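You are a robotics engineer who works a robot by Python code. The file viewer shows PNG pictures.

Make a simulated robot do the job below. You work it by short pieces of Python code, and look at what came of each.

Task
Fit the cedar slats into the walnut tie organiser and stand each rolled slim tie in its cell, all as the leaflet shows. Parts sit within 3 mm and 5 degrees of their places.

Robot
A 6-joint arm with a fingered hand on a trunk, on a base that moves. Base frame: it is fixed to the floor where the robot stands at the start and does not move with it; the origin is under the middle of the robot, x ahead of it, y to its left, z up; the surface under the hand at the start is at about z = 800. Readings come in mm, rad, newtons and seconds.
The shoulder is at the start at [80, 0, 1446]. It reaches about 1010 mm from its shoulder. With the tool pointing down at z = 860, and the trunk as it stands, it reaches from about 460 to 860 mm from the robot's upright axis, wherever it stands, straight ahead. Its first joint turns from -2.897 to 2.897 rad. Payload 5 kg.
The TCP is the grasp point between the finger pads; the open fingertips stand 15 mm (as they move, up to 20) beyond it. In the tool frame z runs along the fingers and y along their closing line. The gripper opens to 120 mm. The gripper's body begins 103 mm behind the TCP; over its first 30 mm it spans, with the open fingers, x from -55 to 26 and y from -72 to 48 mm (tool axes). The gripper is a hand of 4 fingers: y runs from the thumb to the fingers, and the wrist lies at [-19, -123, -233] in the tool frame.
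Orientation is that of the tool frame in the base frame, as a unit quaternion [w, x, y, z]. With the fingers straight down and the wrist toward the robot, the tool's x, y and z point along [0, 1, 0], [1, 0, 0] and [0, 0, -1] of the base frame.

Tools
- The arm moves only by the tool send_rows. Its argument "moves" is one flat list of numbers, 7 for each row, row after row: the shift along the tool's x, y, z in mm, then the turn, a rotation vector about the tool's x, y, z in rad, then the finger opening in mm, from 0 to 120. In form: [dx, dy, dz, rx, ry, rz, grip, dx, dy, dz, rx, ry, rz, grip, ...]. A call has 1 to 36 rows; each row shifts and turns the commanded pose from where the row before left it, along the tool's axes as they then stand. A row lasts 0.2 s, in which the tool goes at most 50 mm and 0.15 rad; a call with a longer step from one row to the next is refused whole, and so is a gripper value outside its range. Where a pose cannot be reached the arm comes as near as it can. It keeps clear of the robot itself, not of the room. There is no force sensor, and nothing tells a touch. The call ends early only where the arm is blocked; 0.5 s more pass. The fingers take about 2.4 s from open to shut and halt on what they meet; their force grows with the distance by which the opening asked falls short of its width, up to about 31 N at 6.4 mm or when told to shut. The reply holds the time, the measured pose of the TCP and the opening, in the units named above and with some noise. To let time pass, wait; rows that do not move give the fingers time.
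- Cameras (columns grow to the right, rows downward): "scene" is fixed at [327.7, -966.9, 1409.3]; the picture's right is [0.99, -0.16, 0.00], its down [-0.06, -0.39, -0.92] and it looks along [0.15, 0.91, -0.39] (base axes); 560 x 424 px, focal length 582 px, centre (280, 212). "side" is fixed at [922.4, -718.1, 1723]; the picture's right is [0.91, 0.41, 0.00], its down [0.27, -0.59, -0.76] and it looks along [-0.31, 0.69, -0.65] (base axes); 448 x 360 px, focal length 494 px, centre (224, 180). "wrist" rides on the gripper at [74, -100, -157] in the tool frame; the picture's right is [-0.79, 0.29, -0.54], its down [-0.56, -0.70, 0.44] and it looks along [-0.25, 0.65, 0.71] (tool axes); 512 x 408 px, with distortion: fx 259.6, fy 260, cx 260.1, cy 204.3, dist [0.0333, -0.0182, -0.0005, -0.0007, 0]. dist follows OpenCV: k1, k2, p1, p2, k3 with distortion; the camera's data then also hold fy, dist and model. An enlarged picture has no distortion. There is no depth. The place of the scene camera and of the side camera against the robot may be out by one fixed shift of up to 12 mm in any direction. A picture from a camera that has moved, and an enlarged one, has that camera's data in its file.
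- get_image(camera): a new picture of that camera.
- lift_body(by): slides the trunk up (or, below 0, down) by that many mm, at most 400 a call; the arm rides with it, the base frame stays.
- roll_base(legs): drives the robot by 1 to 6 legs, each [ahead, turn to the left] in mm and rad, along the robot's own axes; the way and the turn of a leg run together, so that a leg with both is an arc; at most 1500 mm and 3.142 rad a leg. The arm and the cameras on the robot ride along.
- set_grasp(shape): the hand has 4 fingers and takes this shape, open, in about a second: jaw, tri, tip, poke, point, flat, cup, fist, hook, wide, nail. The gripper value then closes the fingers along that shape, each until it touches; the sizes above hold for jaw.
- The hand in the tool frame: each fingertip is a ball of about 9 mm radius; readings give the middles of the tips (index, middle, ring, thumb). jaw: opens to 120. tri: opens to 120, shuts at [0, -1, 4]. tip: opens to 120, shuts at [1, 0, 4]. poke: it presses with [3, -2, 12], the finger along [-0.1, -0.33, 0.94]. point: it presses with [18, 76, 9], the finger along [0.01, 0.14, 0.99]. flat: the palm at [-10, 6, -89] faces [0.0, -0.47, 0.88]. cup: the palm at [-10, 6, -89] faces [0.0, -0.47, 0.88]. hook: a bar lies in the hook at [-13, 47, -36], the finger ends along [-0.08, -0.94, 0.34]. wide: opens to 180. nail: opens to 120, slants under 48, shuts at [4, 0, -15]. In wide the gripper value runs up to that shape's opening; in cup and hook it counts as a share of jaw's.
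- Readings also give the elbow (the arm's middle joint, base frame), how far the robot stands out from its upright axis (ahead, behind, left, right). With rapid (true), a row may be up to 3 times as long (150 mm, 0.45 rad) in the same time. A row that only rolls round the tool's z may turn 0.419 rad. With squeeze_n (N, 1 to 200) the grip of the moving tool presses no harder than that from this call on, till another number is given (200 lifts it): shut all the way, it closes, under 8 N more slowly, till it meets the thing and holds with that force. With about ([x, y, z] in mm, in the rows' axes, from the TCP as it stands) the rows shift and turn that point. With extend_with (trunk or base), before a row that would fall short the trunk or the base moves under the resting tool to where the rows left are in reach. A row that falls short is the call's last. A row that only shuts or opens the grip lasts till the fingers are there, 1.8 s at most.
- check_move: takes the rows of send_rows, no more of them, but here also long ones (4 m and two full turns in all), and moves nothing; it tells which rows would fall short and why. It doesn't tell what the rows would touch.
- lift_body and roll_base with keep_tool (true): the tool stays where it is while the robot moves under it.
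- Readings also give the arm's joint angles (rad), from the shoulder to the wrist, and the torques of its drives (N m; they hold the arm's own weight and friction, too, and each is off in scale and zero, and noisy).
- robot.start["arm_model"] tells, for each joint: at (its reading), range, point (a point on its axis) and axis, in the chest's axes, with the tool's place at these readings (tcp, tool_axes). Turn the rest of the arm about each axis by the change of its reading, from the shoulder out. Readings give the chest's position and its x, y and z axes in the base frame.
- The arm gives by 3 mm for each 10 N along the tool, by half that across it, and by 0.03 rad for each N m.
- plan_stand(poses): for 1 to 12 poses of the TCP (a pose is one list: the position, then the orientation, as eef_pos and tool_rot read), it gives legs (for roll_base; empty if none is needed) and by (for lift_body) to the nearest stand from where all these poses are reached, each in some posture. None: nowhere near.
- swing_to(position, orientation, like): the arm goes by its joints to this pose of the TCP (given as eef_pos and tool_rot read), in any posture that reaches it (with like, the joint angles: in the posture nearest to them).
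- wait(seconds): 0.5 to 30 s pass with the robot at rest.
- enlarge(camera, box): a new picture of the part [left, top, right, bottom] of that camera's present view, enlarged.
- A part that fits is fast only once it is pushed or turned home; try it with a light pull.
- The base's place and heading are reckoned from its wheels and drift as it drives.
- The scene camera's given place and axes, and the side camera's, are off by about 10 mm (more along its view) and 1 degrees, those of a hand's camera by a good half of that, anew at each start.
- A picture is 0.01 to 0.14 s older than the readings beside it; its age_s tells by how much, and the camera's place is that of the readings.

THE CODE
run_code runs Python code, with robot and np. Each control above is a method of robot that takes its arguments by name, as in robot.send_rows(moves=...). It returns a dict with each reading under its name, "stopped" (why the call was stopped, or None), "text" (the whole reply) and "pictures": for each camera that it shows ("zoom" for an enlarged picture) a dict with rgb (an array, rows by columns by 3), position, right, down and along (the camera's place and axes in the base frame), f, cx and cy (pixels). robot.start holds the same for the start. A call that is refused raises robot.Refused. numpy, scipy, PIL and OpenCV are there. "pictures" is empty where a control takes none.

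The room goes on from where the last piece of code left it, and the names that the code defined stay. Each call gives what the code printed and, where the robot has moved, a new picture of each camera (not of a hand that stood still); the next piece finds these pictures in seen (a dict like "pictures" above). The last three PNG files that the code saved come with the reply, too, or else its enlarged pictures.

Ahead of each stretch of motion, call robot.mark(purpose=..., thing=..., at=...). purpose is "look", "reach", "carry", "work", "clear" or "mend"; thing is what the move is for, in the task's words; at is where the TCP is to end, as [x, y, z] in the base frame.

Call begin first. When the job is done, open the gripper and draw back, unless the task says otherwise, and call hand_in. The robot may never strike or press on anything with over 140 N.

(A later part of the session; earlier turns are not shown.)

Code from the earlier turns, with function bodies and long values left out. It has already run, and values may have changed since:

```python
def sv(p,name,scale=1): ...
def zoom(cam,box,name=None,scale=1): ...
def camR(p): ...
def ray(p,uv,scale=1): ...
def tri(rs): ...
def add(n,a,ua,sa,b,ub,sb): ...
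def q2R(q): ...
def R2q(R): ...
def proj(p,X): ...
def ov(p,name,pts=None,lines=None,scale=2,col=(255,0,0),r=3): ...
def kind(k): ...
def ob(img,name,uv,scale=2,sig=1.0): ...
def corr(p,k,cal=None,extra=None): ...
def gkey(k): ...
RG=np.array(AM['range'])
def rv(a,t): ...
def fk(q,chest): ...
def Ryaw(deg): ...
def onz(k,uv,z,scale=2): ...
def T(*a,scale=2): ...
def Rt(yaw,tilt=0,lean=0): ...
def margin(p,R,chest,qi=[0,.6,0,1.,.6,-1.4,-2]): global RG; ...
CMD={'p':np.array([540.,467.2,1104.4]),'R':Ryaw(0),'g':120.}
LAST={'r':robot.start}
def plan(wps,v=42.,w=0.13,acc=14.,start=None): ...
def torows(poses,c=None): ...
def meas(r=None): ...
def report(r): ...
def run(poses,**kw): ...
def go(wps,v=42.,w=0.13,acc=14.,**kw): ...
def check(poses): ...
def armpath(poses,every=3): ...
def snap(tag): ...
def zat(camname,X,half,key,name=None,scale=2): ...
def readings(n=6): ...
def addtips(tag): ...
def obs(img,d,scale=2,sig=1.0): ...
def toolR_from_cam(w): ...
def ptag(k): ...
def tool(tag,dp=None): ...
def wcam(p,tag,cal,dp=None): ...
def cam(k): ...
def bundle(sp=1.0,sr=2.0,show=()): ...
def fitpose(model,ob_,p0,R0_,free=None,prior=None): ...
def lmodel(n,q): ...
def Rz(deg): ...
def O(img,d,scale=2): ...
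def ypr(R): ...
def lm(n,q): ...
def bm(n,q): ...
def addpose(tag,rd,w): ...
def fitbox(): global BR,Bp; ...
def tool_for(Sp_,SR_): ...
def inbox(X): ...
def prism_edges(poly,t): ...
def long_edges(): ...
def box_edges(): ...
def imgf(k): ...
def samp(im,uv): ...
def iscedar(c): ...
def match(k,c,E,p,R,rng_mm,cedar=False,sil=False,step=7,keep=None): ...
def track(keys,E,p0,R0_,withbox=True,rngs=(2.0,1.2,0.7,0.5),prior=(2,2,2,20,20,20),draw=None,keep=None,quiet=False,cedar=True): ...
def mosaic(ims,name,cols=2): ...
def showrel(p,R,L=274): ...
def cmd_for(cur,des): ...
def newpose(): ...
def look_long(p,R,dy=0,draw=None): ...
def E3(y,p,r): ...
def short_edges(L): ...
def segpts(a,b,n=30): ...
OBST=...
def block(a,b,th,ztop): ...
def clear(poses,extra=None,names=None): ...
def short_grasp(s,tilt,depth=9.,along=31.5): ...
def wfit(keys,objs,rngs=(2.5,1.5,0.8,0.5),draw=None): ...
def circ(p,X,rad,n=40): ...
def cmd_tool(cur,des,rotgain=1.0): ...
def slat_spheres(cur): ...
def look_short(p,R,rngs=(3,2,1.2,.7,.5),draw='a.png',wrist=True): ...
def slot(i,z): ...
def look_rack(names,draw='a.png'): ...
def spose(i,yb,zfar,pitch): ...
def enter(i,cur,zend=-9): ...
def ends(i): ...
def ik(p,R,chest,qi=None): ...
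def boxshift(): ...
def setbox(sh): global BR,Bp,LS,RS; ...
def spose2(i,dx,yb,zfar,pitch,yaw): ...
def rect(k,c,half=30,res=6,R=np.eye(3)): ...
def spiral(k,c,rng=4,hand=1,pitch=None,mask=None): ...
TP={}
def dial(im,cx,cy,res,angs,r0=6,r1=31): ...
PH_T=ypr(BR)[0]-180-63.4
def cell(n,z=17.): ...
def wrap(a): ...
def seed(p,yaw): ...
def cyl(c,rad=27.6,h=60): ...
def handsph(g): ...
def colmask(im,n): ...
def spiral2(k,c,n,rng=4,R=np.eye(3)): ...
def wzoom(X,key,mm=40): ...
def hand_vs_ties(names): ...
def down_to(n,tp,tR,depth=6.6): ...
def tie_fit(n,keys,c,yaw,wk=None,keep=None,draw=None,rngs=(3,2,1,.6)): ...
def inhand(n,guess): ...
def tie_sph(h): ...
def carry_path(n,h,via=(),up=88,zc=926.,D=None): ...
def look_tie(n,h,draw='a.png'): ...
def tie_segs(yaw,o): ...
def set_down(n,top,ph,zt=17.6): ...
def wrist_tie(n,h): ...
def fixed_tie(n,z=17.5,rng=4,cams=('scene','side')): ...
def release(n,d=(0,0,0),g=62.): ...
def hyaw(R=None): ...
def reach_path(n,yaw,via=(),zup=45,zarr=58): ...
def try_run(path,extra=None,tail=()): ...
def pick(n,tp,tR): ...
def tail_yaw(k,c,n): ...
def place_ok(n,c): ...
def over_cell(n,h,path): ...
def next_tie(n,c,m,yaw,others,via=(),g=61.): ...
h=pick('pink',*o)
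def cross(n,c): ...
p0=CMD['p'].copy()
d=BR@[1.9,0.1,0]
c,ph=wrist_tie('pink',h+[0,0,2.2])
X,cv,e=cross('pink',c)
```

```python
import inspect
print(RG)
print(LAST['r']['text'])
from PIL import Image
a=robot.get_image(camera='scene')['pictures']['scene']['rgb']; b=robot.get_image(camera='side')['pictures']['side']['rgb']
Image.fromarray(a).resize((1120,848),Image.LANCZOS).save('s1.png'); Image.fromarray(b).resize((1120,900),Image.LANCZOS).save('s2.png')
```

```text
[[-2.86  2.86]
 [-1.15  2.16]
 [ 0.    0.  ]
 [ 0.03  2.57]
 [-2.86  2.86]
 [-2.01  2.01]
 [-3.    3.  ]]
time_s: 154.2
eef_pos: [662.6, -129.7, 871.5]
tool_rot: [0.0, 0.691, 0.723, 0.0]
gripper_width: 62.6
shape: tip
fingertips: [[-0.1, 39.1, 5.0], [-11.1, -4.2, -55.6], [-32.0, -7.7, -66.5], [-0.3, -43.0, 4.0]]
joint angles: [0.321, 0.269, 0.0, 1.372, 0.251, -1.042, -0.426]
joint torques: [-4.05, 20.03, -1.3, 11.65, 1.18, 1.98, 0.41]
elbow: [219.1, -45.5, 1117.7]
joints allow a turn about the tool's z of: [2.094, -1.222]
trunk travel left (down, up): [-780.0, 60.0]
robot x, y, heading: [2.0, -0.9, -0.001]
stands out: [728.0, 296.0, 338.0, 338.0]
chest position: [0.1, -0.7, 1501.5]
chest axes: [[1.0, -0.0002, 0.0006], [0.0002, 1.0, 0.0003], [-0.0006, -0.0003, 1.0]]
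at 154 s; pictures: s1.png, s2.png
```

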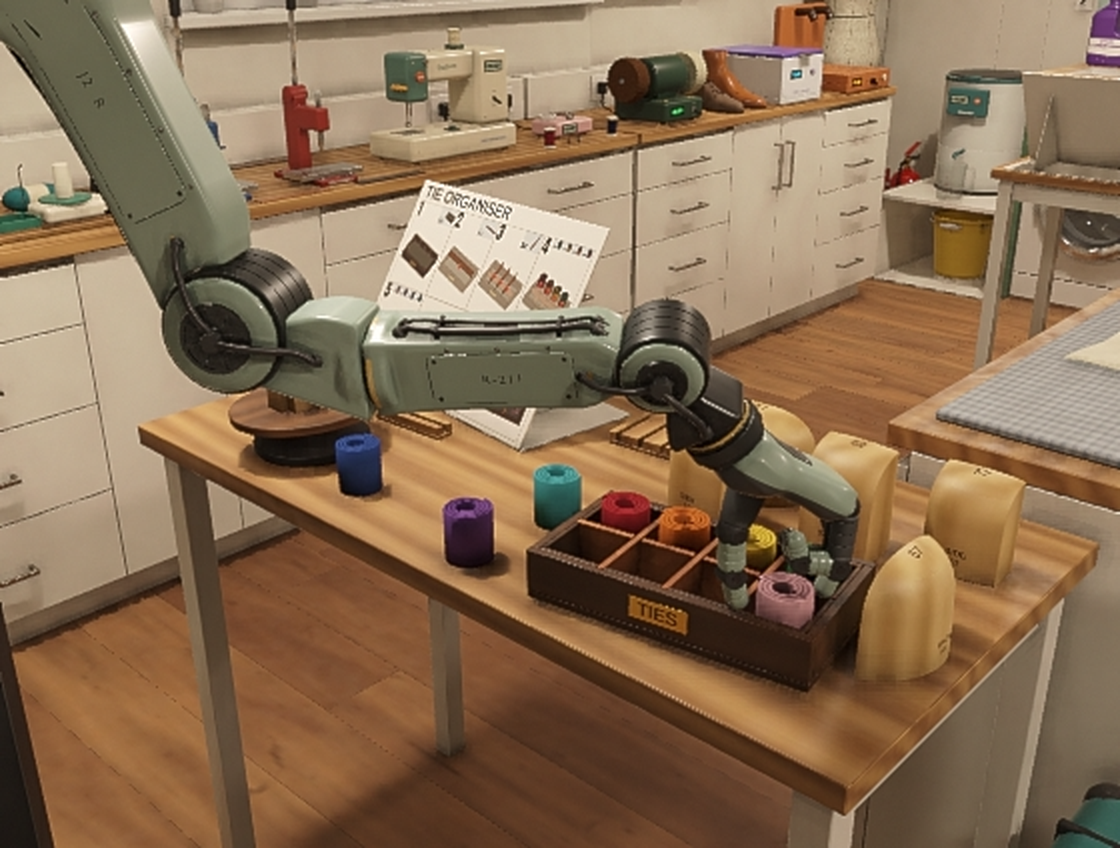

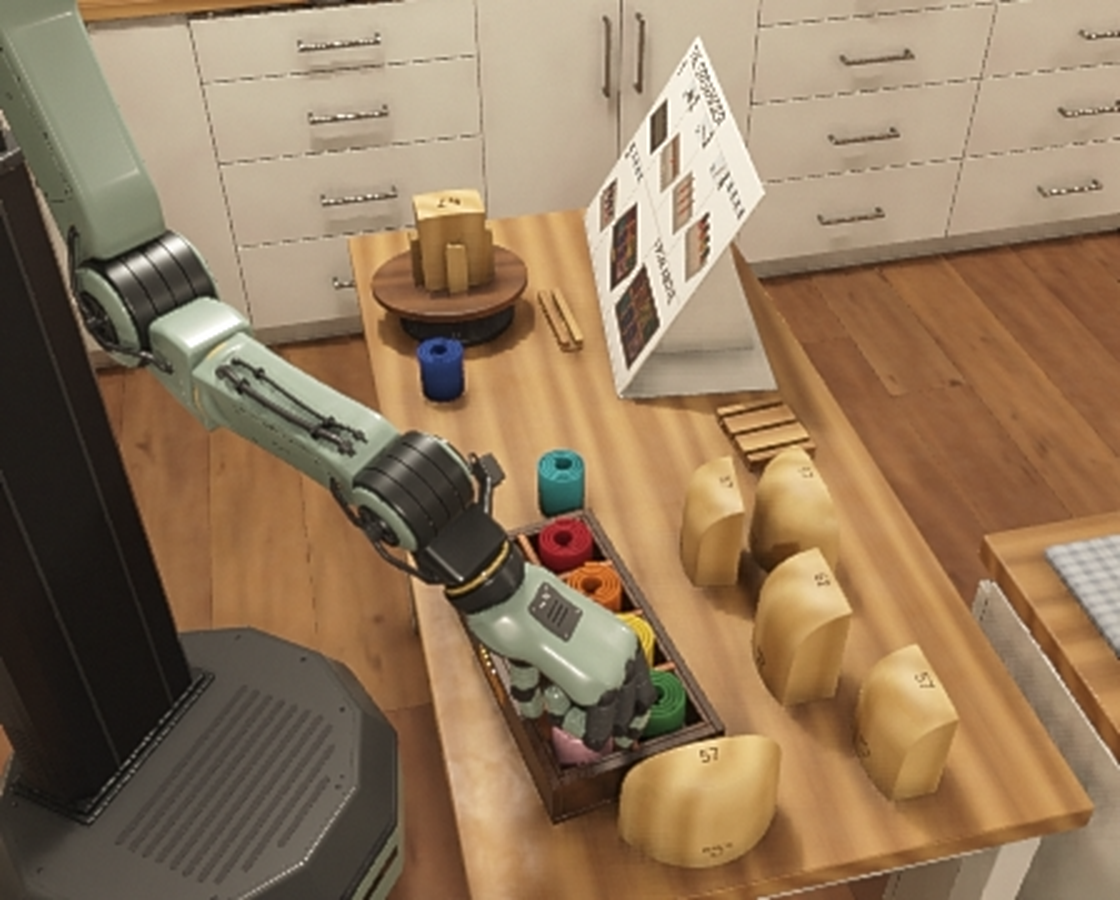

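```python
ch=np.array(LAST['r']['chest position'])
def seq(n,yaw,tilt=0,lean=0,p0=None):
    D=wrap(PH_T-TP[n][1]); gp=TP[n][0]+[0,0,-2.4]; c=cell(n,13)
    R0=Rt(yaw,tilt,lean); R1=Rz(D)@R0
    return [(gp+[0,0,58],R0,61),(gp,R0,61),(gp+[0,0,90],R0,61),((gp+c)/2+[0,0,85],Rz(D/2)@R0,61),(c+[0,0,78],R1,61),(c,R1,61),(c+[0,0,45],R1,61)]
up=[(CMD['p']+[0,0,45],CMD['R'],61)]
for n,yaws in [('purple',[-98,-87,-76,-10,3,14]),('blue',[-66,-56,-46,22,33,44]),('teal',[-72,-60,-48])]:
    for y in yaws:
        s=seq(n,y); 
        q0,e0,_=margin(s[1][0],s[1][1],ch,seed(s[1][0],y)); y1=hyaw(s[5][1]); q1,e1,_=margin(s[5][0],s[5][1],ch,seed(s[5][0],y1))
        rr=robot.check_move(moves=torows(up+s))
        print(n,y,'->',round(y1),q0.round(2),q1.round(2),'\n     ',rr['text'][:420].replace('\n',' | '))
```

```text
purple -98 -> -9 [-0.62  0.04  0.    1.63 -0.52 -2.08  2.16] [ 0.5  -0.52  0.    1.6   0.01 -1.31  1.45] 
      would fall short: row 2, 3, 4, 5 (row 2: joint 5 at its end (1 is at the shoulder); short by 56.0 mm and 0.279 rad; another posture of the arm reaches the last pose; with extend_with the robot looks for a place from which the rows are in reach) | fingertips at the last pose, as now bent (base frame): [[652.0, -88.0, 910.0], [608.0, -92.0, 971.0], [600.0, -113.0, 981.0], [571.0, -74.0, 911.0]]
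purple -87 -> 2 [-0.34 -0.63  0.    1.69 -0.59 -2.27  3.5 ] [ 0.83 -1.15  0.    1.64  0.12 -1.52 -3.6 ] 
      would fall short: row 2, 3, 4, 5 (row 2: joint 5 at its end (1 is at the shoulder); short by 35.0 mm and 0.157 rad; another posture of the arm reaches the last pose; with extend_with the robot looks for a place from which the rows are in reach) | fingertips at the last pose, as now bent (base frame): [[652.0, -80.0, 910.0], [610.0, -93.0, 971.0], [606.0, -115.0, 981.0], [570.0, -83.0, 911.0]]
purple -76 -> 13 [-0.09 -1.15  0.    1.85 -0.78 -2.39  3.6 ] [ 1.2  -1.15  0.    2.57  0.2  -2.08 -3.6 ] 
      would fall short: row 2, 4 (row 2: joint 5 at its end (1 is at the shoulder); short by 10.0 mm and 0.035 rad; another posture of the arm reaches the last pose; with extend_with the robot looks for a place from which the rows are in reach) | fingertips at the last pose, as now bent (base frame): [[651.0, -73.0, 910.0], [612.0, -93.0, 971.0], [613.0, -115.0, 981.0], [571.0, -91.0, 911.0]]
purple -10 -> 79 [ 0.34 -1.15  0.    2.57 -0.66 -2.39  3.38] [ 1.64 -0.88  0.    1.13  0.53 -1.86 -3.6 ] 
      would fall short: row 2, 3, 4, 5 (row 2: the arm would meet the robot's body; short by 76.0 mm and 0.052 rad; another posture of the arm reaches the last pose; with extend_with the robot looks for a place from which the rows are in reach) | fingertips at the last pose, as now bent (base frame): [[621.0, -43.0, 910.0], [623.0, -88.0, 971.0], [644.0, -96.0, 981.0], [605.0, -124.0, 911.0]]
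purple 3 -> 92 [ 0.9  -1.15  0.    2.57 -0.33 -2.26  2.94] [ 2.22 -0.85  0.    1.05  0.8  -1.78 -3.6 ] 
      would fall short: row 2, 3, 4, 5 (row 2: the arm would meet the robot's body; short by 73.0 mm and 0.0 rad; another posture of the arm reaches the last pose; with extend_with the robot looks for a place from which the rows are in reach) | fingertips at the last pose, as now bent (base frame): [[612.0, -42.0, 910.0], [624.0, -85.0, 971.0], [647.0, -88.0, 981.0], [615.0, -124.0, 911.0]]
purple 14 -> 103 [ 1.56 -1.15  0.    2.57  0.17 -2.1  -3.6 ] [ 2.86 -0.91  0.    1.17  1.26 -1.65 -3.6 ] 
      would fall short: row 2, 3, 4, 5 (row 2: the arm would meet the robot's body; short by 66.0 mm and 0.035 rad; another posture of the arm reaches the last pose; with extend_with the robot looks for a place from which the rows are in reach) | fingertips at the last pose, as now bent (base frame): [[605.0, -43.0, 910.0], [625.0, -83.0, 971.0], [647.0, -82.0, 981.0], [623.0, -124.0, 911.0]]
blue -66 -> -8 [ 1.27 -1.15  0.    2.57  0.08 -2.6  -2.24] [ 2.29 -1.15  0.    2.57  0.57 -2.2  -2.88] 
      would fall short: row 2, 3, 4, 5 (row 2: joint 5 at its end (1 is at the shoulder); short by 103.0 mm and 0.209 rad; another posture of the arm reaches the last pose; with extend_with the robot looks for a place from which the rows are in reach) | fingertips at the last pose, as now bent (base frame): [[602.0, -40.0, 910.0], [558.0, -45.0, 971.0], [551.0, -66.0, 981.0], [521.0, -29.0, 911.0]]
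blue -56 -> 2 [ 0.85 -1.15  0.    2.57 -0.19 -2.6  -1.1 ] [ 1.93 -1.15  0.    2.57  0.45 -2.2  -1.95] 
      would fall short: row 2, 3, 4, 5 (row 2: joint 5 at its end (1 is at the shoulder); short by 71.0 mm and 0.14 rad; another posture of the arm reaches the last pose; with extend_with the robot looks for a place from which the rows are in reach) | fingertips at the last pose, as now bent (base frame): [[603.0, -33.0, 910.0], [560.0, -46.0, 971.0], [557.0, -68.0, 981.0], [521.0, -36.0, 911.0]]
blue -46 -> 12 [ 0.43 -1.15  0.    2.57 -0.47 -2.6  -0.11] [ 1.57 -1.15  0.    2.57  0.3  -2.22 -1.16] 
      would fall short: row 2, 3, 4, 5 (row 2: joint 5 at its end (1 is at the shoulder); short by 36.0 mm and 0.052 rad; another posture of the arm reaches the last pose; with extend_with the robot looks for a place from which the rows are in reach) | fingertips at the last pose, as now bent (base frame): [[602.0, -27.0, 910.0], [562.0, -46.0, 971.0], [563.0, -69.0, 981.0], [522.0, -44.0, 911.0]]
blue 22 -> 80 [ 0.22 -1.15  0.    2.57 -0.38 -2.5  -0.21] [ 1.47 -1.15  0.    2.57  0.81 -2.54 -2.42] 
      would fall short: row 2, 3, 4, 5 (row 2: the arm would meet the robot's body; short by 233.0 mm and 0.14 rad; another posture of the arm reaches the last pose; with extend_with the robot looks for a place from which the rows are in reach) | fingertips at the last pose, as now bent (base frame): [[571.0, 4.0, 910.0], [574.0, -41.0, 971.0], [595.0, -48.0, 981.0], [556.0, -77.0, 911.0]]
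blue 33 -> 91 [ 0.1  -1.15  0.    2.57 -0.14 -2.35 -0.53] [ 1.33 -1.15  0.    2.38  1.02 -2.41 -2.94] 
      would fall short: row 2, 3, 4, 5 (row 2: the arm would meet the robot's body; short by 226.0 mm and 0.209 rad; another posture of the arm reaches the last pose; with extend_with the robot looks for a place from which the rows are in reach) | fingertips at the last pose, as now bent (base frame): [[563.0, 4.0, 910.0], [575.0, -39.0, 971.0], [597.0, -42.0, 981.0], [565.0, -78.0, 911.0]]
blue 44 -> 102 [ 0.07 -1.15  0.    2.57  0.27 -2.16 -1.06] [ 1.28 -1.15  0.    2.17  1.39 -2.24 -3.6 ] 
      would fall short: row 2, 3, 4, 5, 6 (row 2: the arm would meet the robot's body; short by 213.0 mm and 0.279 rad; another posture of the arm reaches the last pose; with extend_with the robot looks for a place from which the rows are in reach) | fingertips at the last pose, as now bent (base frame): [[556.0, 3.0, 910.0], [575.0, -36.0, 971.0], [598.0, -36.0, 981.0], [573.0, -77.0, 911.0]]
teal -72 -> 79 [ 0.36 -1.15  0.    2.57  0.11 -2.34 -0.09] [ 1.54 -1.15  0.    2.57  1.31 -2.41 -2.17] 
      every row is in reach | fingertips at the last pose, as now bent (base frame): [[522.0, 50.0, 910.0], [525.0, 6.0, 971.0], [545.0, -2.0, 981.0], [506.0, -30.0, 911.0]]
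teal -60 -> 91 [ 0.63 -1.15  0.    2.57 -0.06 -2.43  0.7 ] [ 1.79 -1.15  0.    2.57  1.14 -2.58 -1.57] 
      every row is in reach | fingertips at the last pose, as now bent (base frame): [[514.0, 51.0, 910.0], [525.0, 8.0, 971.0], [548.0, 5.0, 981.0], [515.0, -31.0, 911.0]]
teal -48 -> 103 [ 0.92 -1.15  0.    2.57 -0.21 -2.43  1.29] [ 2.06 -1.15  0.    2.57  0.98 -2.6  -1.15] 
      would fall short: row 6 (row 6: joint 5 at its end (1 is at the shoulder); short by 6.0 mm and 0.105 rad; another posture of the arm reaches the last pose; with extend_with the robot looks for a place from which the rows are in reach) | fingertips at the last pose, as now bent (base frame): [[506.0, 50.0, 910.0], [526.0, 11.0, 971.0], [548.0, 12.0, 981.0], [524.0, -30.0, 911.0]]
at 154 s; pictures: scene, wrist, side
```

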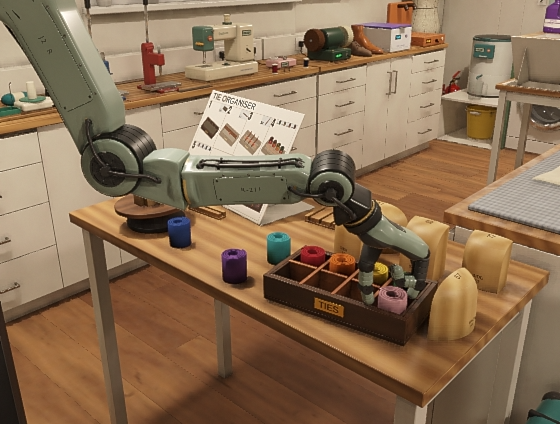

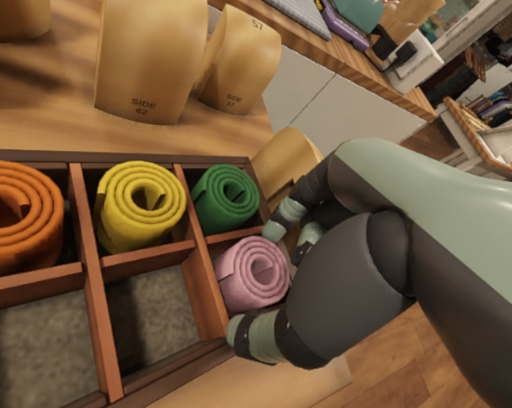

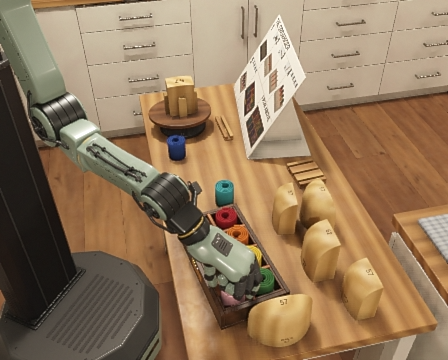

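```python
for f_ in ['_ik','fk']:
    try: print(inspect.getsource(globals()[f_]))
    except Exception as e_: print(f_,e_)
print(robot.start['arm_model'])
import types
used=set()
for k_,v_ in list(globals().items()):
    if isinstance(v_,types.FunctionType) and v_.__globals__ is globals():
        def names(co):
            s_=set(i.argval for i in __import__('dis').get_instructions(co) if i.opname=='LOAD_GLOBAL')
            for c_ in co.co_consts:
                if isinstance(c_,types.CodeType): s_|=names(c_)
            return s_
        for nm in names(v_.__code__):
            if nm in ['a','b','f','g','e','ch','up','s','y','y1','q0','q1','e0','e1','rr','n','yaws','seq','Image']: print(k_,'uses',nm)
```

```text
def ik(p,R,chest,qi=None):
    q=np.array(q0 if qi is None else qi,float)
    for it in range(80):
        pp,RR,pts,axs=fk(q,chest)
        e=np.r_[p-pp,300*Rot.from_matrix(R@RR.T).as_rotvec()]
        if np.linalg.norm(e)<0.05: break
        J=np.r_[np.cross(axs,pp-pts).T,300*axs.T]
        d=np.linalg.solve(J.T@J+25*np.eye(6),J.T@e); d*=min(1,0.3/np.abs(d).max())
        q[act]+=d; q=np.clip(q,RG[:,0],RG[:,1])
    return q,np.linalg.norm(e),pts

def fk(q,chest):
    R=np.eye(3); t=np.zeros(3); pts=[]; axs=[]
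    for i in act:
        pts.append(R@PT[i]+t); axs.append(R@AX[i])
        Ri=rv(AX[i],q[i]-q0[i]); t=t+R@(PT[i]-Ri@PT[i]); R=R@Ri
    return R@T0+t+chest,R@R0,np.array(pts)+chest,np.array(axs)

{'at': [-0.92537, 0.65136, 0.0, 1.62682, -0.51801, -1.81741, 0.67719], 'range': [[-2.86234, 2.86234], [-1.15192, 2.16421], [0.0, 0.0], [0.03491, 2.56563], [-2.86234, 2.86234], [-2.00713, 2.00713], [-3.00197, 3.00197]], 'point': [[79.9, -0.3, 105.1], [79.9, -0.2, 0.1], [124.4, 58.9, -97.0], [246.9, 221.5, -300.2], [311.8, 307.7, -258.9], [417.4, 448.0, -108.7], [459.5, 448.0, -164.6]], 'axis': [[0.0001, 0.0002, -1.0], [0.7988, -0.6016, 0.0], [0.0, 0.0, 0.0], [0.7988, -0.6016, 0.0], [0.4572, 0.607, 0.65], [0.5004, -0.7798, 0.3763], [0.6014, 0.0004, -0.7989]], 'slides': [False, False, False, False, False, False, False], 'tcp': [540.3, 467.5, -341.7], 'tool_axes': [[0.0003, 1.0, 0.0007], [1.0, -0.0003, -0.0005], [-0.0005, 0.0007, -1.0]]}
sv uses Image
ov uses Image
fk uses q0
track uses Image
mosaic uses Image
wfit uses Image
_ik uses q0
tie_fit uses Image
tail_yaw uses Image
at 154 s; pictures: none, as the robot has not moved
```

```python
q0=np.array(robot.start['arm_model']['at'])
qq=np.array(LAST['r']['joint angles']); print(fk(qq,np.array(LAST['r']['chest position']))[0], LAST['r']['eef_pos'])
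chest0=np.array(LAST['r']['chest position'])
def sol(p,R,dz=0,dx=0,dy=0):
    yw=hyaw(R); c_=chest0+[dx,dy,dz]
    best=None
    for sd in (seed(p-[dx,dy,0],yw),):
        q_,e_,pts_=margin(p,R,c_,sd)
    return q_,e_,pts_
for nm,yaws in [('purple',[-98,-87,-76,-10,3,14]),('blue',[-66,-56,-46,22,33,44]),('teal',[-72,-60,-48])]:
    for yw in yaws:
        s_=seq(nm,yw)
        for dz in (-100,0,55):
            out=[sol(s_[i][0],s_[i][1],dz) for i in (1,2,4,5)]
            print(nm,yw,round(hyaw(s_[5][1])),'dz',dz,' | '.join('q2 %.2f q4 %.2f q6 %.2f q7 %.2f el r%.0f'%(o[0][1],o[0][3],o[0][5],o[0][6],np.hypot(*o[2][2][:2])) for o in out))
```

```text
00 q2 0.02 q4 1.95 q6 -2.24 q7 1.81 el r121 | q2 0.11 q4 2.12 q6 -2.43 q7 1.54 el r155 | q2 0.22 q4 1.97 q6 -1.57 q7 -0.22 el r206 | q2 0.15 q4 1.83 q6 -1.35 q7 -0.26 el r176
purple -87 2 dz 0 q2 -0.01 q4 1.69 q6 -2.00 q7 2.01 el r108 | q2 0.01 q4 1.92 q6 -2.22 q7 1.83 el r118 | q2 0.13 q4 1.78 q6 -1.29 q7 -0.27 el r171 | q2 0.11 q4 1.58 q6 -1.07 q7 -0.31 el r162
purple -87 2 dz 55 q2 -0.00 q4 1.51 q6 -1.86 q7 2.10 el r113 | q2 -0.01 q4 1.79 q6 -2.09 q7 1.94 el r110 | q2 0.11 q4 1.64 q6 -1.13 q7 -0.30 el r163 | q2 0.12 q4 1.40 q6 -0.91 q7 -0.35 el r167
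purple -76 13 dz -100 q2 -0.03 q4 2.01 q6 -2.14 q7 1.65 el r101 | q2 0.06 q4 2.19 q6 -2.34 q7 1.40 el r136 | q2 0.25 q4 1.94 q6 -1.60 q7 -0.42 el r215 | q2 0.18 q4 1.79 q6 -1.39 q7 -0.48 el r187
purple -76 13 dz 0 q2 -0.07 q4 1.75 q6 -1.91 q7 1.86 el r89 | q2 -0.04 q4 1.98 q6 -2.12 q7 1.68 el r98 | q2 0.16 q4 1.74 q6 -1.33 q7 -0.50 el r182 | q2 0.14 q4 1.54 q6 -1.12 q7 -0.58 el r174
purple -76 13 dz 55 q2 -0.06 q4 1.57 q6 -1.78 q7 1.95 el r93 | q2 -0.06 q4 1.84 q6 -1.99 q7 1.79 el r90 | q2 0.14 q4 1.60 q6 -1.18 q7 -0.55 el r175 | q2 0.15 q4 1.36 q6 -0.97 q7 -0.64 el r179
purple -10 79 dz -100 q2 -0.35 q4 2.29 q6 -1.41 q7 0.63 el r51 | q2 -0.25 q4 2.49 q6 -1.70 q7 0.51 el r40 | q2 0.54 q4 1.46 q6 -2.01 q7 -1.43 el r319 | q2 0.50 q4 1.30 q6 -1.86 q7 -1.57 el r305
purple -10 79 dz 0 q2 -0.38 q4 2.01 q6 -1.13 q7 0.75 el r59 | q2 -0.36 q4 2.26 q6 -1.38 q7 0.64 el r53 | q2 0.49 q4 1.25 q6 -1.81 q7 -1.61 el r303 | q2 0.51 q4 0.99 q6 -1.62 q7 -1.75 el r308
purple -10 79 dz 55 q2 -0.36 q4 1.83 q6 -0.99 q7 0.83 el r53 | q2 -0.38 q4 2.11 q6 -1.23 q7 0.71 el r59 | q2 0.50 q4 1.08 q6 -1.68 q7 -1.71 el r304 | q2 0.57 q4 0.71 q6 -1.44 q7 -1.88 el r329
purple 3 92 dz -100 q2 -0.38 q4 2.30 q6 -1.31 q7 0.31 el r50 | q2 -0.27 q4 2.51 q6 -1.62 q7 0.25 el r30 | q2 0.61 q4 1.35 q6 -2.10 q7 -1.63 el r340 | q2 0.57 q4 1.18 q6 -1.94 q7 -1.77 el r329
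purple 3 92 dz 0 q2 -0.40 q4 2.02 q6 -1.01 q7 0.38 el r58 | q2 -0.38 q4 2.28 q6 -1.28 q7 0.32 el r52 | q2 0.57 q4 1.12 q6 -1.89 q7 -1.81 el r328 | q2 0.60 q4 0.83 q6 -1.68 q7 -1.96 el r339
purple 3 92 dz 55 q2 -0.38 q4 1.85 q6 -0.86 q7 0.42 el r51 | q2 -0.40 q4 2.13 q6 -1.11 q7 0.35 el r58 | q2 0.58 q4 0.93 q6 -1.75 q7 -1.91 el r333 | q2 0.74 q4 0.40 q6 -1.44 q7 -2.13 el r378
purple 14 103 dz -100 q2 -0.38 q4 2.30 q6 -1.28 q7 0.02 el r43 | q2 -0.27 q4 2.52 q6 -1.60 q7 0.01 el r22 | q2 0.66 q4 1.25 q6 -2.17 q7 -1.80 el r357 | q2 0.63 q4 1.07 q6 -2.00 q7 -1.95 el r348
purple 14 103 dz 0 q2 -0.40 q4 2.02 q6 -0.98 q7 0.02 el r51 | q2 -0.38 q4 2.28 q6 -1.25 q7 0.02 el r45 | q2 0.63 q4 1.01 q6 -1.95 q7 -1.98 el r348 | q2 0.69 q4 0.66 q6 -1.71 q7 -2.14 el r366
purple 14 103 dz 55 q2 -0.38 q4 1.85 q6 -0.82 q7 0.02 el r45 | q2 -0.40 q4 2.13 q6 -1.08 q7 0.02 el r52 | q2 0.66 q4 0.79 q6 -1.79 q7 -2.09 el r357 | q2 0.72 q4 0.47 q6 -1.56 q7 -2.23 el r409
blue -66 -8 dz -100 q2 0.14 q4 1.80 q6 -2.33 q7 2.02 el r143 | q2 0.22 q4 1.97 q6 -2.53 q7 1.77 el r171 | q2 0.08 q4 2.16 q6 -1.60 q7 0.03 el r152 | q2 -0.00 q4 2.01 q6 -1.36 q7 0.03 el r118
blue -66 -8 dz 0 q2 0.11 q4 1.54 q6 -2.09 q7 2.21 el r134 | q2 0.13 q4 1.78 q6 -2.31 q7 2.05 el r141 | q2 -0.02 q4 1.96 q6 -1.29 q7 0.04 el r112 | q2 -0.04 q4 1.75 q6 -1.07 q7 0.04 el r101
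blue -66 -8 dz 55 q2 0.13 q4 1.36 q6 -1.94 q7 2.30 el r139 | q2 0.11 q4 1.64 q6 -2.18 q7 2.16 el r134 | q2 -0.04 q4 1.82 q6 -1.13 q7 0.04 el r102 | q2 -0.04 q4 1.59 q6 -0.90 q7 0.05 el r104
blue -56 2 dz -100 q2 0.10 q4 1.86 q6 -2.26 q7 1.87 el r127 | q2 0.18 q4 2.03 q6 -2.45 q7 1.62 el r156 | q2 0.09 q4 2.14 q6 -1.60 q7 -0.15 el r157 | q2 0.01 q4 1.99 q6 -1.37 q7 -0.18 el r123
blue -56 2 dz 0 q2 0.07 q4 1.60 q6 -2.02 q7 2.07 el r118 | q2 0.09 q4 1.83 q6 -2.24 q7 1.89 el r125 | q2 -0.01 q4 1.94 q6 -1.30 q7 -0.19 el r116 | q2 -0.03 q4 1.74 q6 -1.08 q7 -0.22 el r106
blue -56 2 dz 55 q2 0.08 q4 1.42 q6 -1.88 q7 2.16 el r122 | q2 0.07 q4 1.70 q6 -2.11 q7 2.00 el r119 | q2 -0.03 q4 1.81 q6 -1.14 q7 -0.21 el r107 | q2 -0.02 q4 1.57 q6 -0.92 q7 -0.25 el r109
blue -46 12 dz -100 q2 0.05 q4 1.91 q6 -2.18 q7 1.72 el r112 | q2 0.14 q4 2.09 q6 -2.37 q7 1.48 el r140 | q2 0.12 q4 2.12 q6 -1.63 q7 -0.33 el r165 | q2 0.03 q4 1.97 q6 -1.40 q7 -0.39 el r132
blue -46 12 dz 0 q2 0.02 q4 1.65 q6 -1.95 q7 1.92 el r103 | q2 0.04 q4 1.89 q6 -2.16 q7 1.75 el r110 | q2 0.02 q4 1.92 q6 -1.34 q7 -0.40 el r126 | q2 -0.01 q4 1.72 q6 -1.12 q7 -0.47 el r115
blue -46 12 dz 55 q2 0.03 q4 1.48 q6 -1.81 q7 2.02 el r106 | q2 0.02 q4 1.75 q6 -2.03 q7 1.86 el r104 | q2 -0.00 q4 1.78 q6 -1.19 q7 -0.45 el r116 | q2 0.00 q4 1.55 q6 -0.97 q7 -0.52 el r118
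blue 22 80 dz -100 q2 -0.28 q4 2.23 q6 -1.46 q7 0.69 el r84 | q2 -0.17 q4 2.43 q6 -1.74 q7 0.56 el r73 | q2 0.40 q4 1.69 q6 -2.07 q7 -1.34 el r273 | q2 0.34 q4 1.55 q6 -1.91 q7 -1.48 el r251
blue 22 80 dz 0 q2 -0.31 q4 1.96 q6 -1.19 q7 0.82 el r91 | q2 -0.29 q4 2.21 q6 -1.43 q7 0.70 el r86 | q2 0.33 q4 1.50 q6 -1.86 q7 -1.52 el r248 | q2 0.33 q4 1.28 q6 -1.69 q7 -1.66 el r245
blue 22 80 dz 55 q2 -0.29 q4 1.79 q6 -1.05 q7 0.90 el r87 | q2 -0.31 q4 2.06 q6 -1.28 q7 0.78 el r90 | q2 0.32 q4 1.35 q6 -1.74 q7 -1.62 el r244 | q2 0.35 q4 1.08 q6 -1.54 q7 -1.77 el r255
blue 33 91 dz -100 q2 -0.31 q4 2.25 q6 -1.36 q7 0.45 el r84 | q2 -0.20 q4 2.46 q6 -1.66 q7 0.36 el r70 | q2 0.45 q4 1.61 q6 -2.15 q7 -1.49 el r291 | q2 0.40 q4 1.46 q6 -1.99 q7 -1.64 el r272
blue 33 91 dz 0 q2 -0.34 q4 1.98 q6 -1.07 q7 0.54 el r91 | q2 -0.31 q4 2.23 q6 -1.33 q7 0.46 el r86 | q2 0.39 q4 1.41 q6 -1.95 q7 -1.68 el r269 | q2 0.39 q4 1.18 q6 -1.76 q7 -1.83 el r268
blue 33 91 dz 55 q2 -0.32 q4 1.81 q6 -0.93 q7 0.60 el r87 | q2 -0.33 q4 2.08 q6 -1.17 q7 0.51 el r91 | q2 0.39 q4 1.26 q6 -1.82 q7 -1.78 el r267 | q2 0.43 q4 0.96 q6 -1.61 q7 -1.93 el r281
blue 44 102 dz -100 q2 -0.32 q4 2.26 q6 -1.31 q7 0.18 el r79 | q2 -0.21 q4 2.47 q6 -1.62 q7 0.14 el r66 | q2 0.50 q4 1.53 q6 -2.23 q7 -1.65 el r307 | q2 0.45 q4 1.38 q6 -2.07 q7 -1.81 el r291
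blue 44 102 dz 0 q2 -0.35 q4 1.99 q6 -1.01 q7 0.22 el r86 | q2 -0.32 q4 2.24 q6 -1.28 q7 0.18 el r81 | q2 0.45 q4 1.33 q6 -2.02 q7 -1.85 el r288 | q2 0.45 q4 1.09 q6 -1.83 q7 -1.99 el r291
blue 44 102 dz 55 q2 -0.33 q4 1.81 q6 -0.85 q7 0.24 el r82 | q2 -0.35 q4 2.09 q6 -1.11 q7 0.20 el r86 | q2 0.44 q4 1.17 q6 -1.89 q7 -1.95 el r288 | q2 0.50 q4 0.84 q6 -1.66 q7 -2.10 el r307
teal -72 79 dz -100 q2 0.24 q4 1.67 q6 -2.03 q7 1.62 el r203 | q2 0.31 q4 1.84 q6 -2.22 q7 1.43 el r231 | q2 0.27 q4 1.91 q6 -2.08 q7 -1.22 el r223 | q2 0.19 q4 1.76 q6 -1.92 q7 -1.38 el r195
teal -72 79 dz 0 q2 0.22 q4 1.40 q6 -1.81 q7 1.81 el r195 | q2 0.23 q4 1.65 q6 -2.01 q7 1.64 el r201 | q2 0.18 q4 1.71 q6 -1.87 q7 -1.42 el r190 | q2 0.16 q4 1.51 q6 -1.69 q7 -1.56 el r183
teal -72 79 dz 55 q2 0.24 q4 1.21 q6 -1.67 q7 1.91 el r204 | q2 0.22 q4 1.51 q6 -1.89 q7 1.75 el r195 | q2 0.16 q4 1.58 q6 -1.74 q7 -1.52 el r183 | q2 0.18 q4 1.33 q6 -1.56 q7 -1.66 el r188
teal -60 91 dz -100 q2 0.18 q4 1.75 q6 -1.93 q7 1.44 el r179 | q2 0.26 q4 1.92 q6 -2.12 q7 1.26 el r210 | q2 0.32 q4 1.83 q6 -2.17 q7 -1.38 el r244 | q2 0.25 q4 1.68 q6 -2.01 q7 -1.54 el r218
teal -60 91 dz 0 q2 0.15 q4 1.49 q6 -1.70 q7 1.63 el r170 | q2 0.17 q4 1.73 q6 -1.91 q7 1.46 el r177 | q2 0.24 q4 1.63 q6 -1.97 q7 -1.59 el r214 | q2 0.23 q4 1.42 q6 -1.79 q7 -1.73 el r208
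teal -60 91 dz 55 q2 0.17 q4 1.31 q6 -1.57 q7 1.73 el r177 | q2 0.15 q4 1.59 q6 -1.78 q7 1.56 el r170 | q2 0.23 q4 1.49 q6 -1.84 q7 -1.69 el r208 | q2 0.24 q4 1.24 q6 -1.65 q7 -1.83 el r214
teal -48 103 dz -100 q2 0.11 q4 1.83 q6 -1.81 q7 1.27 el r156 | q2 0.20 q4 2.01 q6 -2.01 q7 1.09 el r189 | q2 0.37 q4 1.75 q6 -2.26 q7 -1.54 el r262 | q2 0.31 q4 1.60 q6 -2.10 q7 -1.71 el r239
teal -48 103 dz 0 q2 0.09 q4 1.57 q6 -1.58 q7 1.44 el r145 | q2 0.11 q4 1.81 q6 -1.79 q7 1.28 el r154 | q2 0.30 q4 1.55 q6 -2.06 q7 -1.75 el r235 | q2 0.29 q4 1.34 q6 -1.88 q7 -1.90 el r231
teal -48 103 dz 55 q2 0.10 q4 1.39 q6 -1.45 q7 1.54 el r151 | q2 0.09 q4 1.67 q6 -1.67 q7 1.38 el r146 | q2 0.29 q4 1.41 q6 -1.93 q7 -1.86 el r231 | q2 0.31 q4 1.14 q6 -1.73 q7 -2.00 el r240
at 154 s; pictures: none, as the robot has not moved
```

```python
for nm,yaws in [('purple',[-87,-82]),('blue',[-56,-51]),('teal',[-66,-60])]:
    for yw in yaws:
        for tl in (0,8,14,20):
            s_=seq(nm,yw,tl)
            out=[sol(s_[i][0],s_[i][1],0) for i in (0,1,2,4,5)]
            rr=robot.check_move(moves=torows(up+s_))
            print(nm,yw,round(hyaw(s_[5][1])),'tilt',tl,' | '.join('%.2f %.2f %.2f'%(o[0][1],o[0][3],o[0][5]) for o in out), rr['text'][:110].split('\n')[0])
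```

```text
purple -87 2 tilt 0 -0.00 1.85 -2.14 | -0.01 1.69 -2.00 | 0.01 1.92 -2.22 | 0.13 1.78 -1.29 | 0.11 1.58 -1.07 would fall short: row 2, 3, 4, 5 (row 2: joint 5 at its end (1 is at the shoulder); short by 35.0 mm and 0.157
purple -87 2 tilt 8 -0.07 1.90 -2.06 | -0.08 1.74 -1.92 | -0.05 1.98 -2.13 | 0.15 1.74 -1.32 | 0.14 1.53 -1.10 would fall short: row 2, 4 (row 2: joint 5 at its end (1 is at the shoulder); short by 12.0 mm and 0.052 rad; 
purple -87 2 tilt 14 -0.12 1.93 -2.00 | -0.12 1.76 -1.87 | -0.10 2.01 -2.07 | 0.17 1.69 -1.33 | 0.16 1.48 -1.13 would fall short: row 4 (row 4: joint 5 at its end (1 is at the shoulder); short by 28.0 mm and 0.0 rad; anoth
purple -87 2 tilt 20 -0.16 1.94 -1.94 | -0.16 1.78 -1.81 | -0.15 2.03 -2.01 | 0.19 1.64 -1.35 | 0.18 1.42 -1.16 every row is in reach
purple -82 7 tilt 0 -0.03 1.87 -2.10 | -0.04 1.71 -1.96 | -0.01 1.95 -2.17 | 0.14 1.76 -1.31 | 0.12 1.56 -1.09 would fall short: row 2, 3, 4, 5 (row 2: joint 5 at its end (1 is at the shoulder); short by 24.0 mm and 0.105
purple -82 7 tilt 8 -0.10 1.93 -2.01 | -0.10 1.77 -1.88 | -0.08 2.01 -2.09 | 0.17 1.71 -1.34 | 0.16 1.50 -1.14 would fall short: row 4 (row 4: joint 5 at its end (1 is at the shoulder); short by 34.0 mm and 0.0 rad; anoth
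purple -82 7 tilt 14 -0.15 1.96 -1.94 | -0.15 1.79 -1.81 | -0.13 2.04 -2.02 | 0.20 1.66 -1.37 | 0.18 1.45 -1.17 every row is in reach
purple -82 7 tilt 20 -0.19 1.98 -1.88 | -0.20 1.81 -1.75 | -0.18 2.06 -1.95 | 0.22 1.60 -1.39 | 0.22 1.38 -1.21 would fall short: row 5, 6, 7, 8 (row 5: the arm would meet the robot's body; short by 76.0 mm and 0.419 rad; 
blue -56 2 tilt 0 0.07 1.76 -2.16 | 0.07 1.60 -2.02 | 0.09 1.83 -2.24 | -0.01 1.94 -1.30 | -0.03 1.74 -1.08 would fall short: row 2, 3, 4, 5 (row 2: joint 5 at its end (1 is at the shoulder); short by 71.0 mm and 0.14 
blue -56 2 tilt 8 0.01 1.81 -2.09 | 0.00 1.65 -1.95 | 0.03 1.89 -2.16 | 0.01 1.91 -1.33 | -0.01 1.71 -1.11 would fall short: row 2, 3, 4, 5 (row 2: joint 5 at its end (1 is at the shoulder); short by 36.0 mm and 0.07 
blue -56 2 tilt 14 -0.03 1.84 -2.03 | -0.04 1.68 -1.90 | -0.02 1.92 -2.10 | 0.02 1.88 -1.34 | 0.00 1.67 -1.13 would fall short: row 2, 4, 5, 6, 7, 8 (row 2: joint 5 at its end (1 is at the shoulder); short by 11.0 mm and
blue -56 2 tilt 20 -0.08 1.86 -1.97 | -0.08 1.70 -1.84 | -0.06 1.94 -2.04 | 0.04 1.83 -1.36 | 0.02 1.62 -1.16 would fall short: row 2, 3, 4, 5, 6 (row 2: the arm would meet the robot's body; short by 266.0 mm and 0.506 r
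blue -51 7 tilt 0 0.05 1.78 -2.13 | 0.04 1.63 -1.99 | 0.07 1.86 -2.20 | 0.01 1.93 -1.32 | -0.02 1.73 -1.10 would fall short: row 2, 3, 4, 5 (row 2: joint 5 at its end (1 is at the shoulder); short by 55.0 mm and 0.087
blue -51 7 tilt 8 -0.02 1.85 -2.04 | -0.02 1.68 -1.91 | -0.00 1.92 -2.12 | 0.03 1.89 -1.35 | 0.01 1.69 -1.14 would fall short: row 2, 4, 5, 6, 7, 8 (row 2: joint 5 at its end (1 is at the shoulder); short by 17.0 mm and
blue -51 7 tilt 14 -0.06 1.88 -1.98 | -0.07 1.71 -1.85 | -0.05 1.96 -2.05 | 0.05 1.85 -1.38 | 0.03 1.64 -1.18 would fall short: row 4, 5, 6, 7, 8 (row 4: joint 5 at its end (1 is at the shoulder); short by 20.0 mm and 0.
blue -51 7 tilt 20 -0.11 1.90 -1.92 | -0.11 1.73 -1.79 | -0.10 1.98 -1.99 | 0.07 1.80 -1.41 | 0.06 1.58 -1.22 would fall short: row 2, 3, 4, 5, 6 (row 2: the arm would meet the robot's body; short by 273.0 mm and 0.489 r
teal -66 85 tilt 0 0.19 1.61 -1.89 | 0.18 1.45 -1.76 | 0.20 1.69 -1.96 | 0.21 1.67 -1.92 | 0.19 1.47 -1.74 every row is in reach
teal -66 85 tilt 8 0.11 1.70 -1.80 | 0.11 1.53 -1.66 | 0.12 1.78 -1.87 | 0.29 1.55 -1.99 | 0.28 1.34 -1.81 every row is in reach
teal -66 85 tilt 14 0.05 1.75 -1.72 | 0.05 1.58 -1.59 | 0.07 1.83 -1.79 | 0.34 1.45 -2.03 | 0.35 1.22 -1.85 would fall short: row 6 (row 6: joint 5 at its end (1 is at the shoulder); short by 3.0 mm and 0.052 rad; anot
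teal -66 85 tilt 20 -0.00 1.78 -1.63 | -0.00 1.62 -1.50 | 0.01 1.87 -1.70 | 0.40 1.33 -2.06 | 0.42 1.08 -1.87 would fall short: row 6 (row 6: joint 5 at its end (1 is at the shoulder); short by 8.0 mm and 0.122 rad; anot
teal -60 91 tilt 0 0.16 1.65 -1.84 | 0.15 1.49 -1.70 | 0.17 1.73 -1.91 | 0.24 1.63 -1.97 | 0.23 1.42 -1.79 every row is in reach
teal -60 91 tilt 8 0.08 1.74 -1.73 | 0.07 1.58 -1.60 | 0.09 1.82 -1.81 | 0.32 1.51 -2.03 | 0.31 1.29 -1.85 would fall short: row 6 (row 6: joint 5 at its end (1 is at the shoulder); short by 3.0 mm and 0.052 rad; anot
teal -60 91 tilt 14 0.02 1.79 -1.65 | 0.01 1.62 -1.52 | 0.03 1.87 -1.72 | 0.37 1.40 -2.07 | 0.38 1.17 -1.88 would fall short: row 6 (row 6: joint 5 at its end (1 is at the shoulder); short by 9.0 mm and 0.14 rad; anoth
teal -60 91 tilt 20 -0.04 1.82 -1.56 | -0.04 1.66 -1.43 | -0.03 1.91 -1.63 | 0.43 1.29 -2.10 | 0.45 1.02 -1.90 would fall short: row 6, 8 (row 6: joint 5 at its end (1 is at the shoulder); short by 13.0 mm and 0.209 rad;
at 154 s; pictures: scene, wrist, side
```

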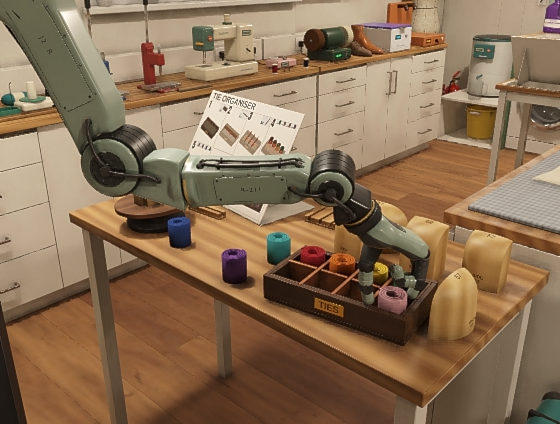

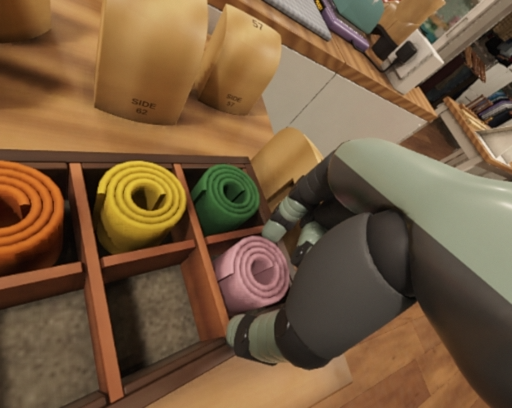

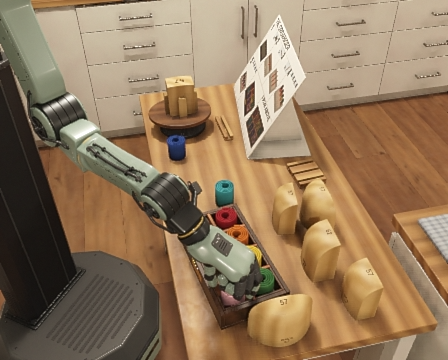

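```python
def prof(path,chest,qi,extra=None,show=True):
    q_=np.array(qi,float); rows=[]; out={}
    for i,(p,R,g_) in enumerate(path):
        q_,e_,pts_=margin(p,R,chest,q_); rows.append((q_[1],q_[5],e_,np.hypot(*pts_[2][:2]),q_[6]))
        H=handsph(g_); H=H if extra is None else np.r_[H,extra]
        X=p+H[:,:3]@R.T; rr_=H[:,3]; A=np.r_[np.linspace(pts_[1],pts_[2],8),np.linspace(pts_[2],pts_[4],10)]; X=np.r_[X,A]; rr_=np.r_[rr_,np.full(8,70),np.full(10,58)]
        for k,P in OBST.items():
            d=(np.linalg.norm(X[:,None]-P[None],axis=2)-rr_[:,None]).min()
            if d<out.get(k,(1e9,))[0]: out[k]=(round(d),i)
    rows=np.array(rows)
    if show:
        print(' q2',rows[:,0].round(2).tolist()); print(' q6',rows[:,1].round(2).tolist()); print(' emax',rows[:,2].max().round(2),{k:v for k,v in out.items() if v[0]<60})
    return q_
def st(p,R,g_=61.): return dict(p=np.array(p,float),R=R,g=g_)
chest1=chest0+[0,0,55]
gpP=TP['purple'][0]+[0,0,-2.4]; gpB=TP['blue'][0]+[0,0,-2.4]; gpT=TP['teal'][0]+[0,0,-2.4]
yP=-85; tP=5
s0=st(CMD['p']+[0,0,55],CMD['R'])
pa=plan([dict(p=gpP+[45,-35,52],R=Rt(yP+6,tP),r=50),dict(p=gpP+[0,0,38],R=Rt(yP,tP),r=18),dict(p=gpP+[0,0,24],v=20)],v=45,w=0.14,start=s0)
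print('reach purple'); qa=prof(pa+[(gpP,Rt(yP,tP),61)],chest1,LAST['r']['joint angles'])
for yB,tB in [(-56,0),(-52,0),(-52,6)]:
    q_,e_,pts_=margin(gpB,Rt(yB,tB),chest1,seed(gpB,yB)); print('blue',yB,tB); prof([(gpB+[0,0,z],Rt(yB,tB),61) for z in (0,24,40,60)],chest1,q_)
print(OBST['core'].min(0),OBST['core'].max(0))
```

```text
reach purple
 q2 [0.26, 0.21, 0.15, 0.08, 0.02, -0.02, -0.06, -0.08, -0.08, -0.08, -0.07, -0.06, -0.06, -0.06, -0.06, -0.05]
 q6 [-1.03, -1.02, -1.02, -1.03, -1.06, -1.12, -1.2, -1.31, -1.43, -1.55, -1.68, -1.79, -1.86, -1.88, -1.86, -1.8]
 emax 0.05 {'p5': (45, 0), 'purple': (2, 15), 'green': (37, 1), 'yellow': (42, 4), 'orange': (49, 6), 'red': (46, 7), 'pink': (36, 2)}
blue -56 0
 q2 [0.08, 0.07, 0.07, 0.07]
 q6 [-1.88, -1.95, -1.99, -2.04]
 emax 0.0 {'core': (24, 0), 'blue': (2, 0)}
blue -52 0
 q2 [0.06, 0.05, 0.05, 0.05]
 q6 [-1.86, -1.92, -1.96, -2.01]
 emax 0.0 {'core': (25, 0), 'blue': (2, 0)}
blue -52 6
 q2 [0.01, 0.0, -0.0, -0.0]
 q6 [-1.8, -1.86, -1.9, -1.95]
 emax 0.0 {'core': (30, 0), 'blue': (2, 0)}
[188.11 392.76 865.  ] [285.3  483.63 970.  ]
at 154 s; pictures: none, as the robot has not moved
```

```python
def tie_sph2(h,R):
    dn=R.T@np.array([0,0,-1.]); ex=R.T@np.array([1.,0,0]); ey=R.T@np.array([0,1.,0])
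    return np.array([np.r_[h+dn*z,26] for z in(18,34)]+[np.r_[h+21*np.cos(a_)*ex+21*np.sin(a_)*ey+54*dn,6] for a_ in np.linspace(0,2*np.pi,8,endpoint=False)])
def carry2(n,h,pts,fr,start=None,zc=925.,rs=None):
    c_=start or CMD; D=wrap(PH_T-TP[n][1]); R0_=c_['R']; R1=Rz(D)@R0_; c=cell(n); c[2]=zc; p1=c-R1@h; p0=c_['p']
    P=[np.array(v,float) for v in pts]+[p1+[0,0,24]]; fr=list(fr)+[0.95]
    wps=[dict(p=p0+[0,0,14],v=14,r=5)]+[dict(p=q_,R=Rz(D*f_)@R0_,r=(35 if i==0 else 22 if i==len(P)-1 else 60)) for i,(q_,f_) in enumerate(zip(P,fr))]+[dict(p=p1,R=R1,v=18)]
    return plan(wps,v=45,w=0.14,start=c_)
keepO=dict(OBST)
RP=Rt(yP,tP); hP=RP.T@np.array([0,0,2.4]); OBST.pop('purple')
pc=carry2('purple',hP,[gpP+[8,-4,55],gpP+[70,-45,90]],[0.05,0.35],start=st(gpP,RP,48))
fin=(pc[-1][0]-[0,0,53],pc[-1][1],61)
print('carry purple'); qb=prof(pc,chest1,qa,tie_sph2(hP,RP)); prof([fin],chest1,qb)
print(np.array([p for p,_,_ in pc]).round(0).tolist())
# blue
yB,tB=-52,6; RB=Rt(yB,tB); hB=RB.T@np.array([0,0,2.4]); OBST['purple']=cyl(cell('purple',16.2))
s1=st(fin[0],fin[1])
pb=plan([dict(p=s1['p']+[0,0,18],v=18,r=5),dict(p=s1['p']+[0,0,45],r=22),dict(p=[500,150,915],R=Rt(-28,tB),r=90),dict(p=gpB+[25,-15,46],R=Rt(yB+1,tB),r=25),dict(p=gpB+[0,0,38],R=RB,r=12),dict(p=gpB+[0,0,24],v=20)],v=45,w=0.14,start=s1)
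print('reach blue'); qc=prof(pb+[(gpB,RB,61)],chest1,qb)
OBST.pop('blue')
pd=carry2('blue',hB,[gpB+[8,-4,50],[490,170,948]],[0.03,0.45],start=st(gpB,RB,48))
fin2=(pd[-1][0]-[0,0,53],pd[-1][1],61)
print('carry blue'); qd=prof(pd,chest1,qc,tie_sph2(hB,RB)); prof([fin2],chest1,qd)
OBST.clear(); OBST.update(keepO)
```

```text
carry purple
 q2 [-0.05, -0.06, -0.07, -0.1, -0.12, -0.14, -0.15, -0.15, -0.14, -0.11, -0.07, -0.01, 0.05, 0.11, 0.13, 0.13]
 q6 [-1.82, -1.85, -1.87, -1.82, -1.73, -1.62, -1.51, -1.39, -1.28, -1.19, -1.14, -1.12, -1.12, -1.13, -1.11, -1.1]
 emax 0.05 {'teal': (59, 4), 'green': (42, 15), 'yellow': (14, 15), 'orange': (24, 10), 'red': (22, 8), 'pink': (14, 15)}
 q2 [0.15]
 q6 [-0.95]
 emax 0.03 {'green': (13, 0), 'yellow': (8, 0), 'pink': (14, 0)}
[[405.0, 104.0, 865.0], [407.0, 103.0, 880.0], [413.0, 100.0, 905.0], [426.0, 91.0, 920.0], [444.0, 80.0, 930.0], [461.0, 68.0, 939.0], [479.0, 53.0, 945.0], [499.0, 35.0, 947.0], [519.0, 14.0, 947.0], [539.0, -6.0, 947.0], [559.0, -26.0, 947.0], [579.0, -46.0, 947.0], [598.0, -66.0, 947.0], [612.0, -79.0, 944.0], [615.0, -82.0, 930.0], [615.0, -82.0, 923.0]]
reach blue
 q2 [0.14, 0.14, 0.1, 0.02, -0.05, -0.09, -0.12, -0.13, -0.13, -0.13, -0.12, -0.09, -0.05, -0.01, 0.0, 0.0, 0.01]
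 q6 [-0.97, -1.02, -1.06, -1.03, -1.02, -1.04, -1.1, -1.2, -1.32, -1.44, -1.57, -1.7, -1.81, -1.88, -1.88, -1.86, -1.8]
 emax 0.05 {'core': (30, 16), 'blue': (2, 16), 'teal': (37, 9), 'green': (17, 0), 'yellow': (9, 0), 'orange': (28, 4), 'red': (28, 5), 'pink': (14, 0), 'purple': (2, 0)}
carry blue
 q2 [0.01, -0.0, -0.02, -0.07, -0.11, -0.12, -0.13, -0.13, -0.14, -0.14, -0.12, -0.07, -0.02, -0.01, -0.01]
 q6 [-1.82, -1.86, -1.88, -1.79, -1.68, -1.56, -1.45, -1.33, -1.22, -1.14, -1.12, -1.13, -1.16, -1.14, -1.12]
 emax 0.05 {'core': (35, 0), 'teal': (25, 6), 'yellow': (42, 14), 'orange': (15, 14), 'red': (17, 9), 'purple': (14, 14)}
 q2 [0.0]
 q6 [-0.97]
 emax 0.03 {'yellow': (14, 0), 'orange': (6, 0), 'pink': (58, 0), 'purple': (16, 0)}
at 154 s; pictures: none, as the robot has not moved
```

```python
robot.mark(purpose='clear',thing='pink tie',at=list(map(float,CMD['p']+[0,0,55])))
r=robot.lift_body(by=55); CMD['p']=CMD['p']+[0,0,55]; report(r); print(r['text'])
fixed_tie('pink',15.3); mosaic(['f_pinkscene','f_pinkside'],'a.png')
pa=plan([dict(p=gpP+[60,-40,52],R=Rt(yP+6,tP),r=50),dict(p=gpP+[0,0,40],R=Rt(yP,tP),r=18),dict(p=gpP+[0,0,24],v=20)],v=45,w=0.14)
print(try_run(pa,tail=[(gpP,Rt(yP,tP),61)]+pc))
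```

```text
t 155.4 stopped None pos [ 665.2 -129.4  925.3] err [-1.31 -0.59  0.34] rot err mrad [ 1.4 -1.4 -0.7] grip 62.5 chest z 1555.5
   tips [[0.2, 40.1, 5.2], [-11.8, -3.7, -54.5], [-32.0, -7.7, -66.5], [0.3, -41.1, 4.8]] q [0.321, 0.271, 0.0, 1.368, 0.255, -1.038, -0.428]
time_s: 155.4
eef_pos: [665.2, -129.4, 925.3]
tool_rot: [0.0, 0.691, 0.723, 0.001]
gripper_width: 62.5
shape: tip
fingertips: [[0.2, 40.1, 5.2], [-11.8, -3.7, -54.5], [-32.0, -7.7, -66.5], [0.3, -41.1, 4.8]]
joint angles: [0.321, 0.271, 0.0, 1.368, 0.255, -1.038, -0.428]
joint torques: [-1.51, 19.57, -1.16, 12.26, 0.5, 1.28, 0.27]
elbow: [219.4, -47.3, 1174.7]
trunk travel left (down, up): [-835.0, 5.0]
robot x, y, heading: [2.0, -0.9, -0.001]
stands out: [730.0, 296.0, 338.0, 338.0]
chest position: [-0.5, -0.8, 1555.5]
chest axes: [[1.0, 0.0, -0.0002], [0.0, 1.0, 0.0001], [0.0002, -0.0001, 1.0]]
pink scene [ 0.7 -0.6] yaw -4.4 q 0.09 cov 1.00 | kside [ 0.5 -0.5] yaw -0.3 q 0.10 cov 0.91 | tri [ 0.6 -0.5 15.3] 0.07
clearance {'p5': (44, 0), 'purple': (-4, 17), 'green': (37, 2), 'yellow': (40, 32), 'orange': (46, 7), 'red': (42, 8), 'pink': (35, 3)}
16 every row is in reach
True
at 155 s; pictures: scene, wrist, side, a.png
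```

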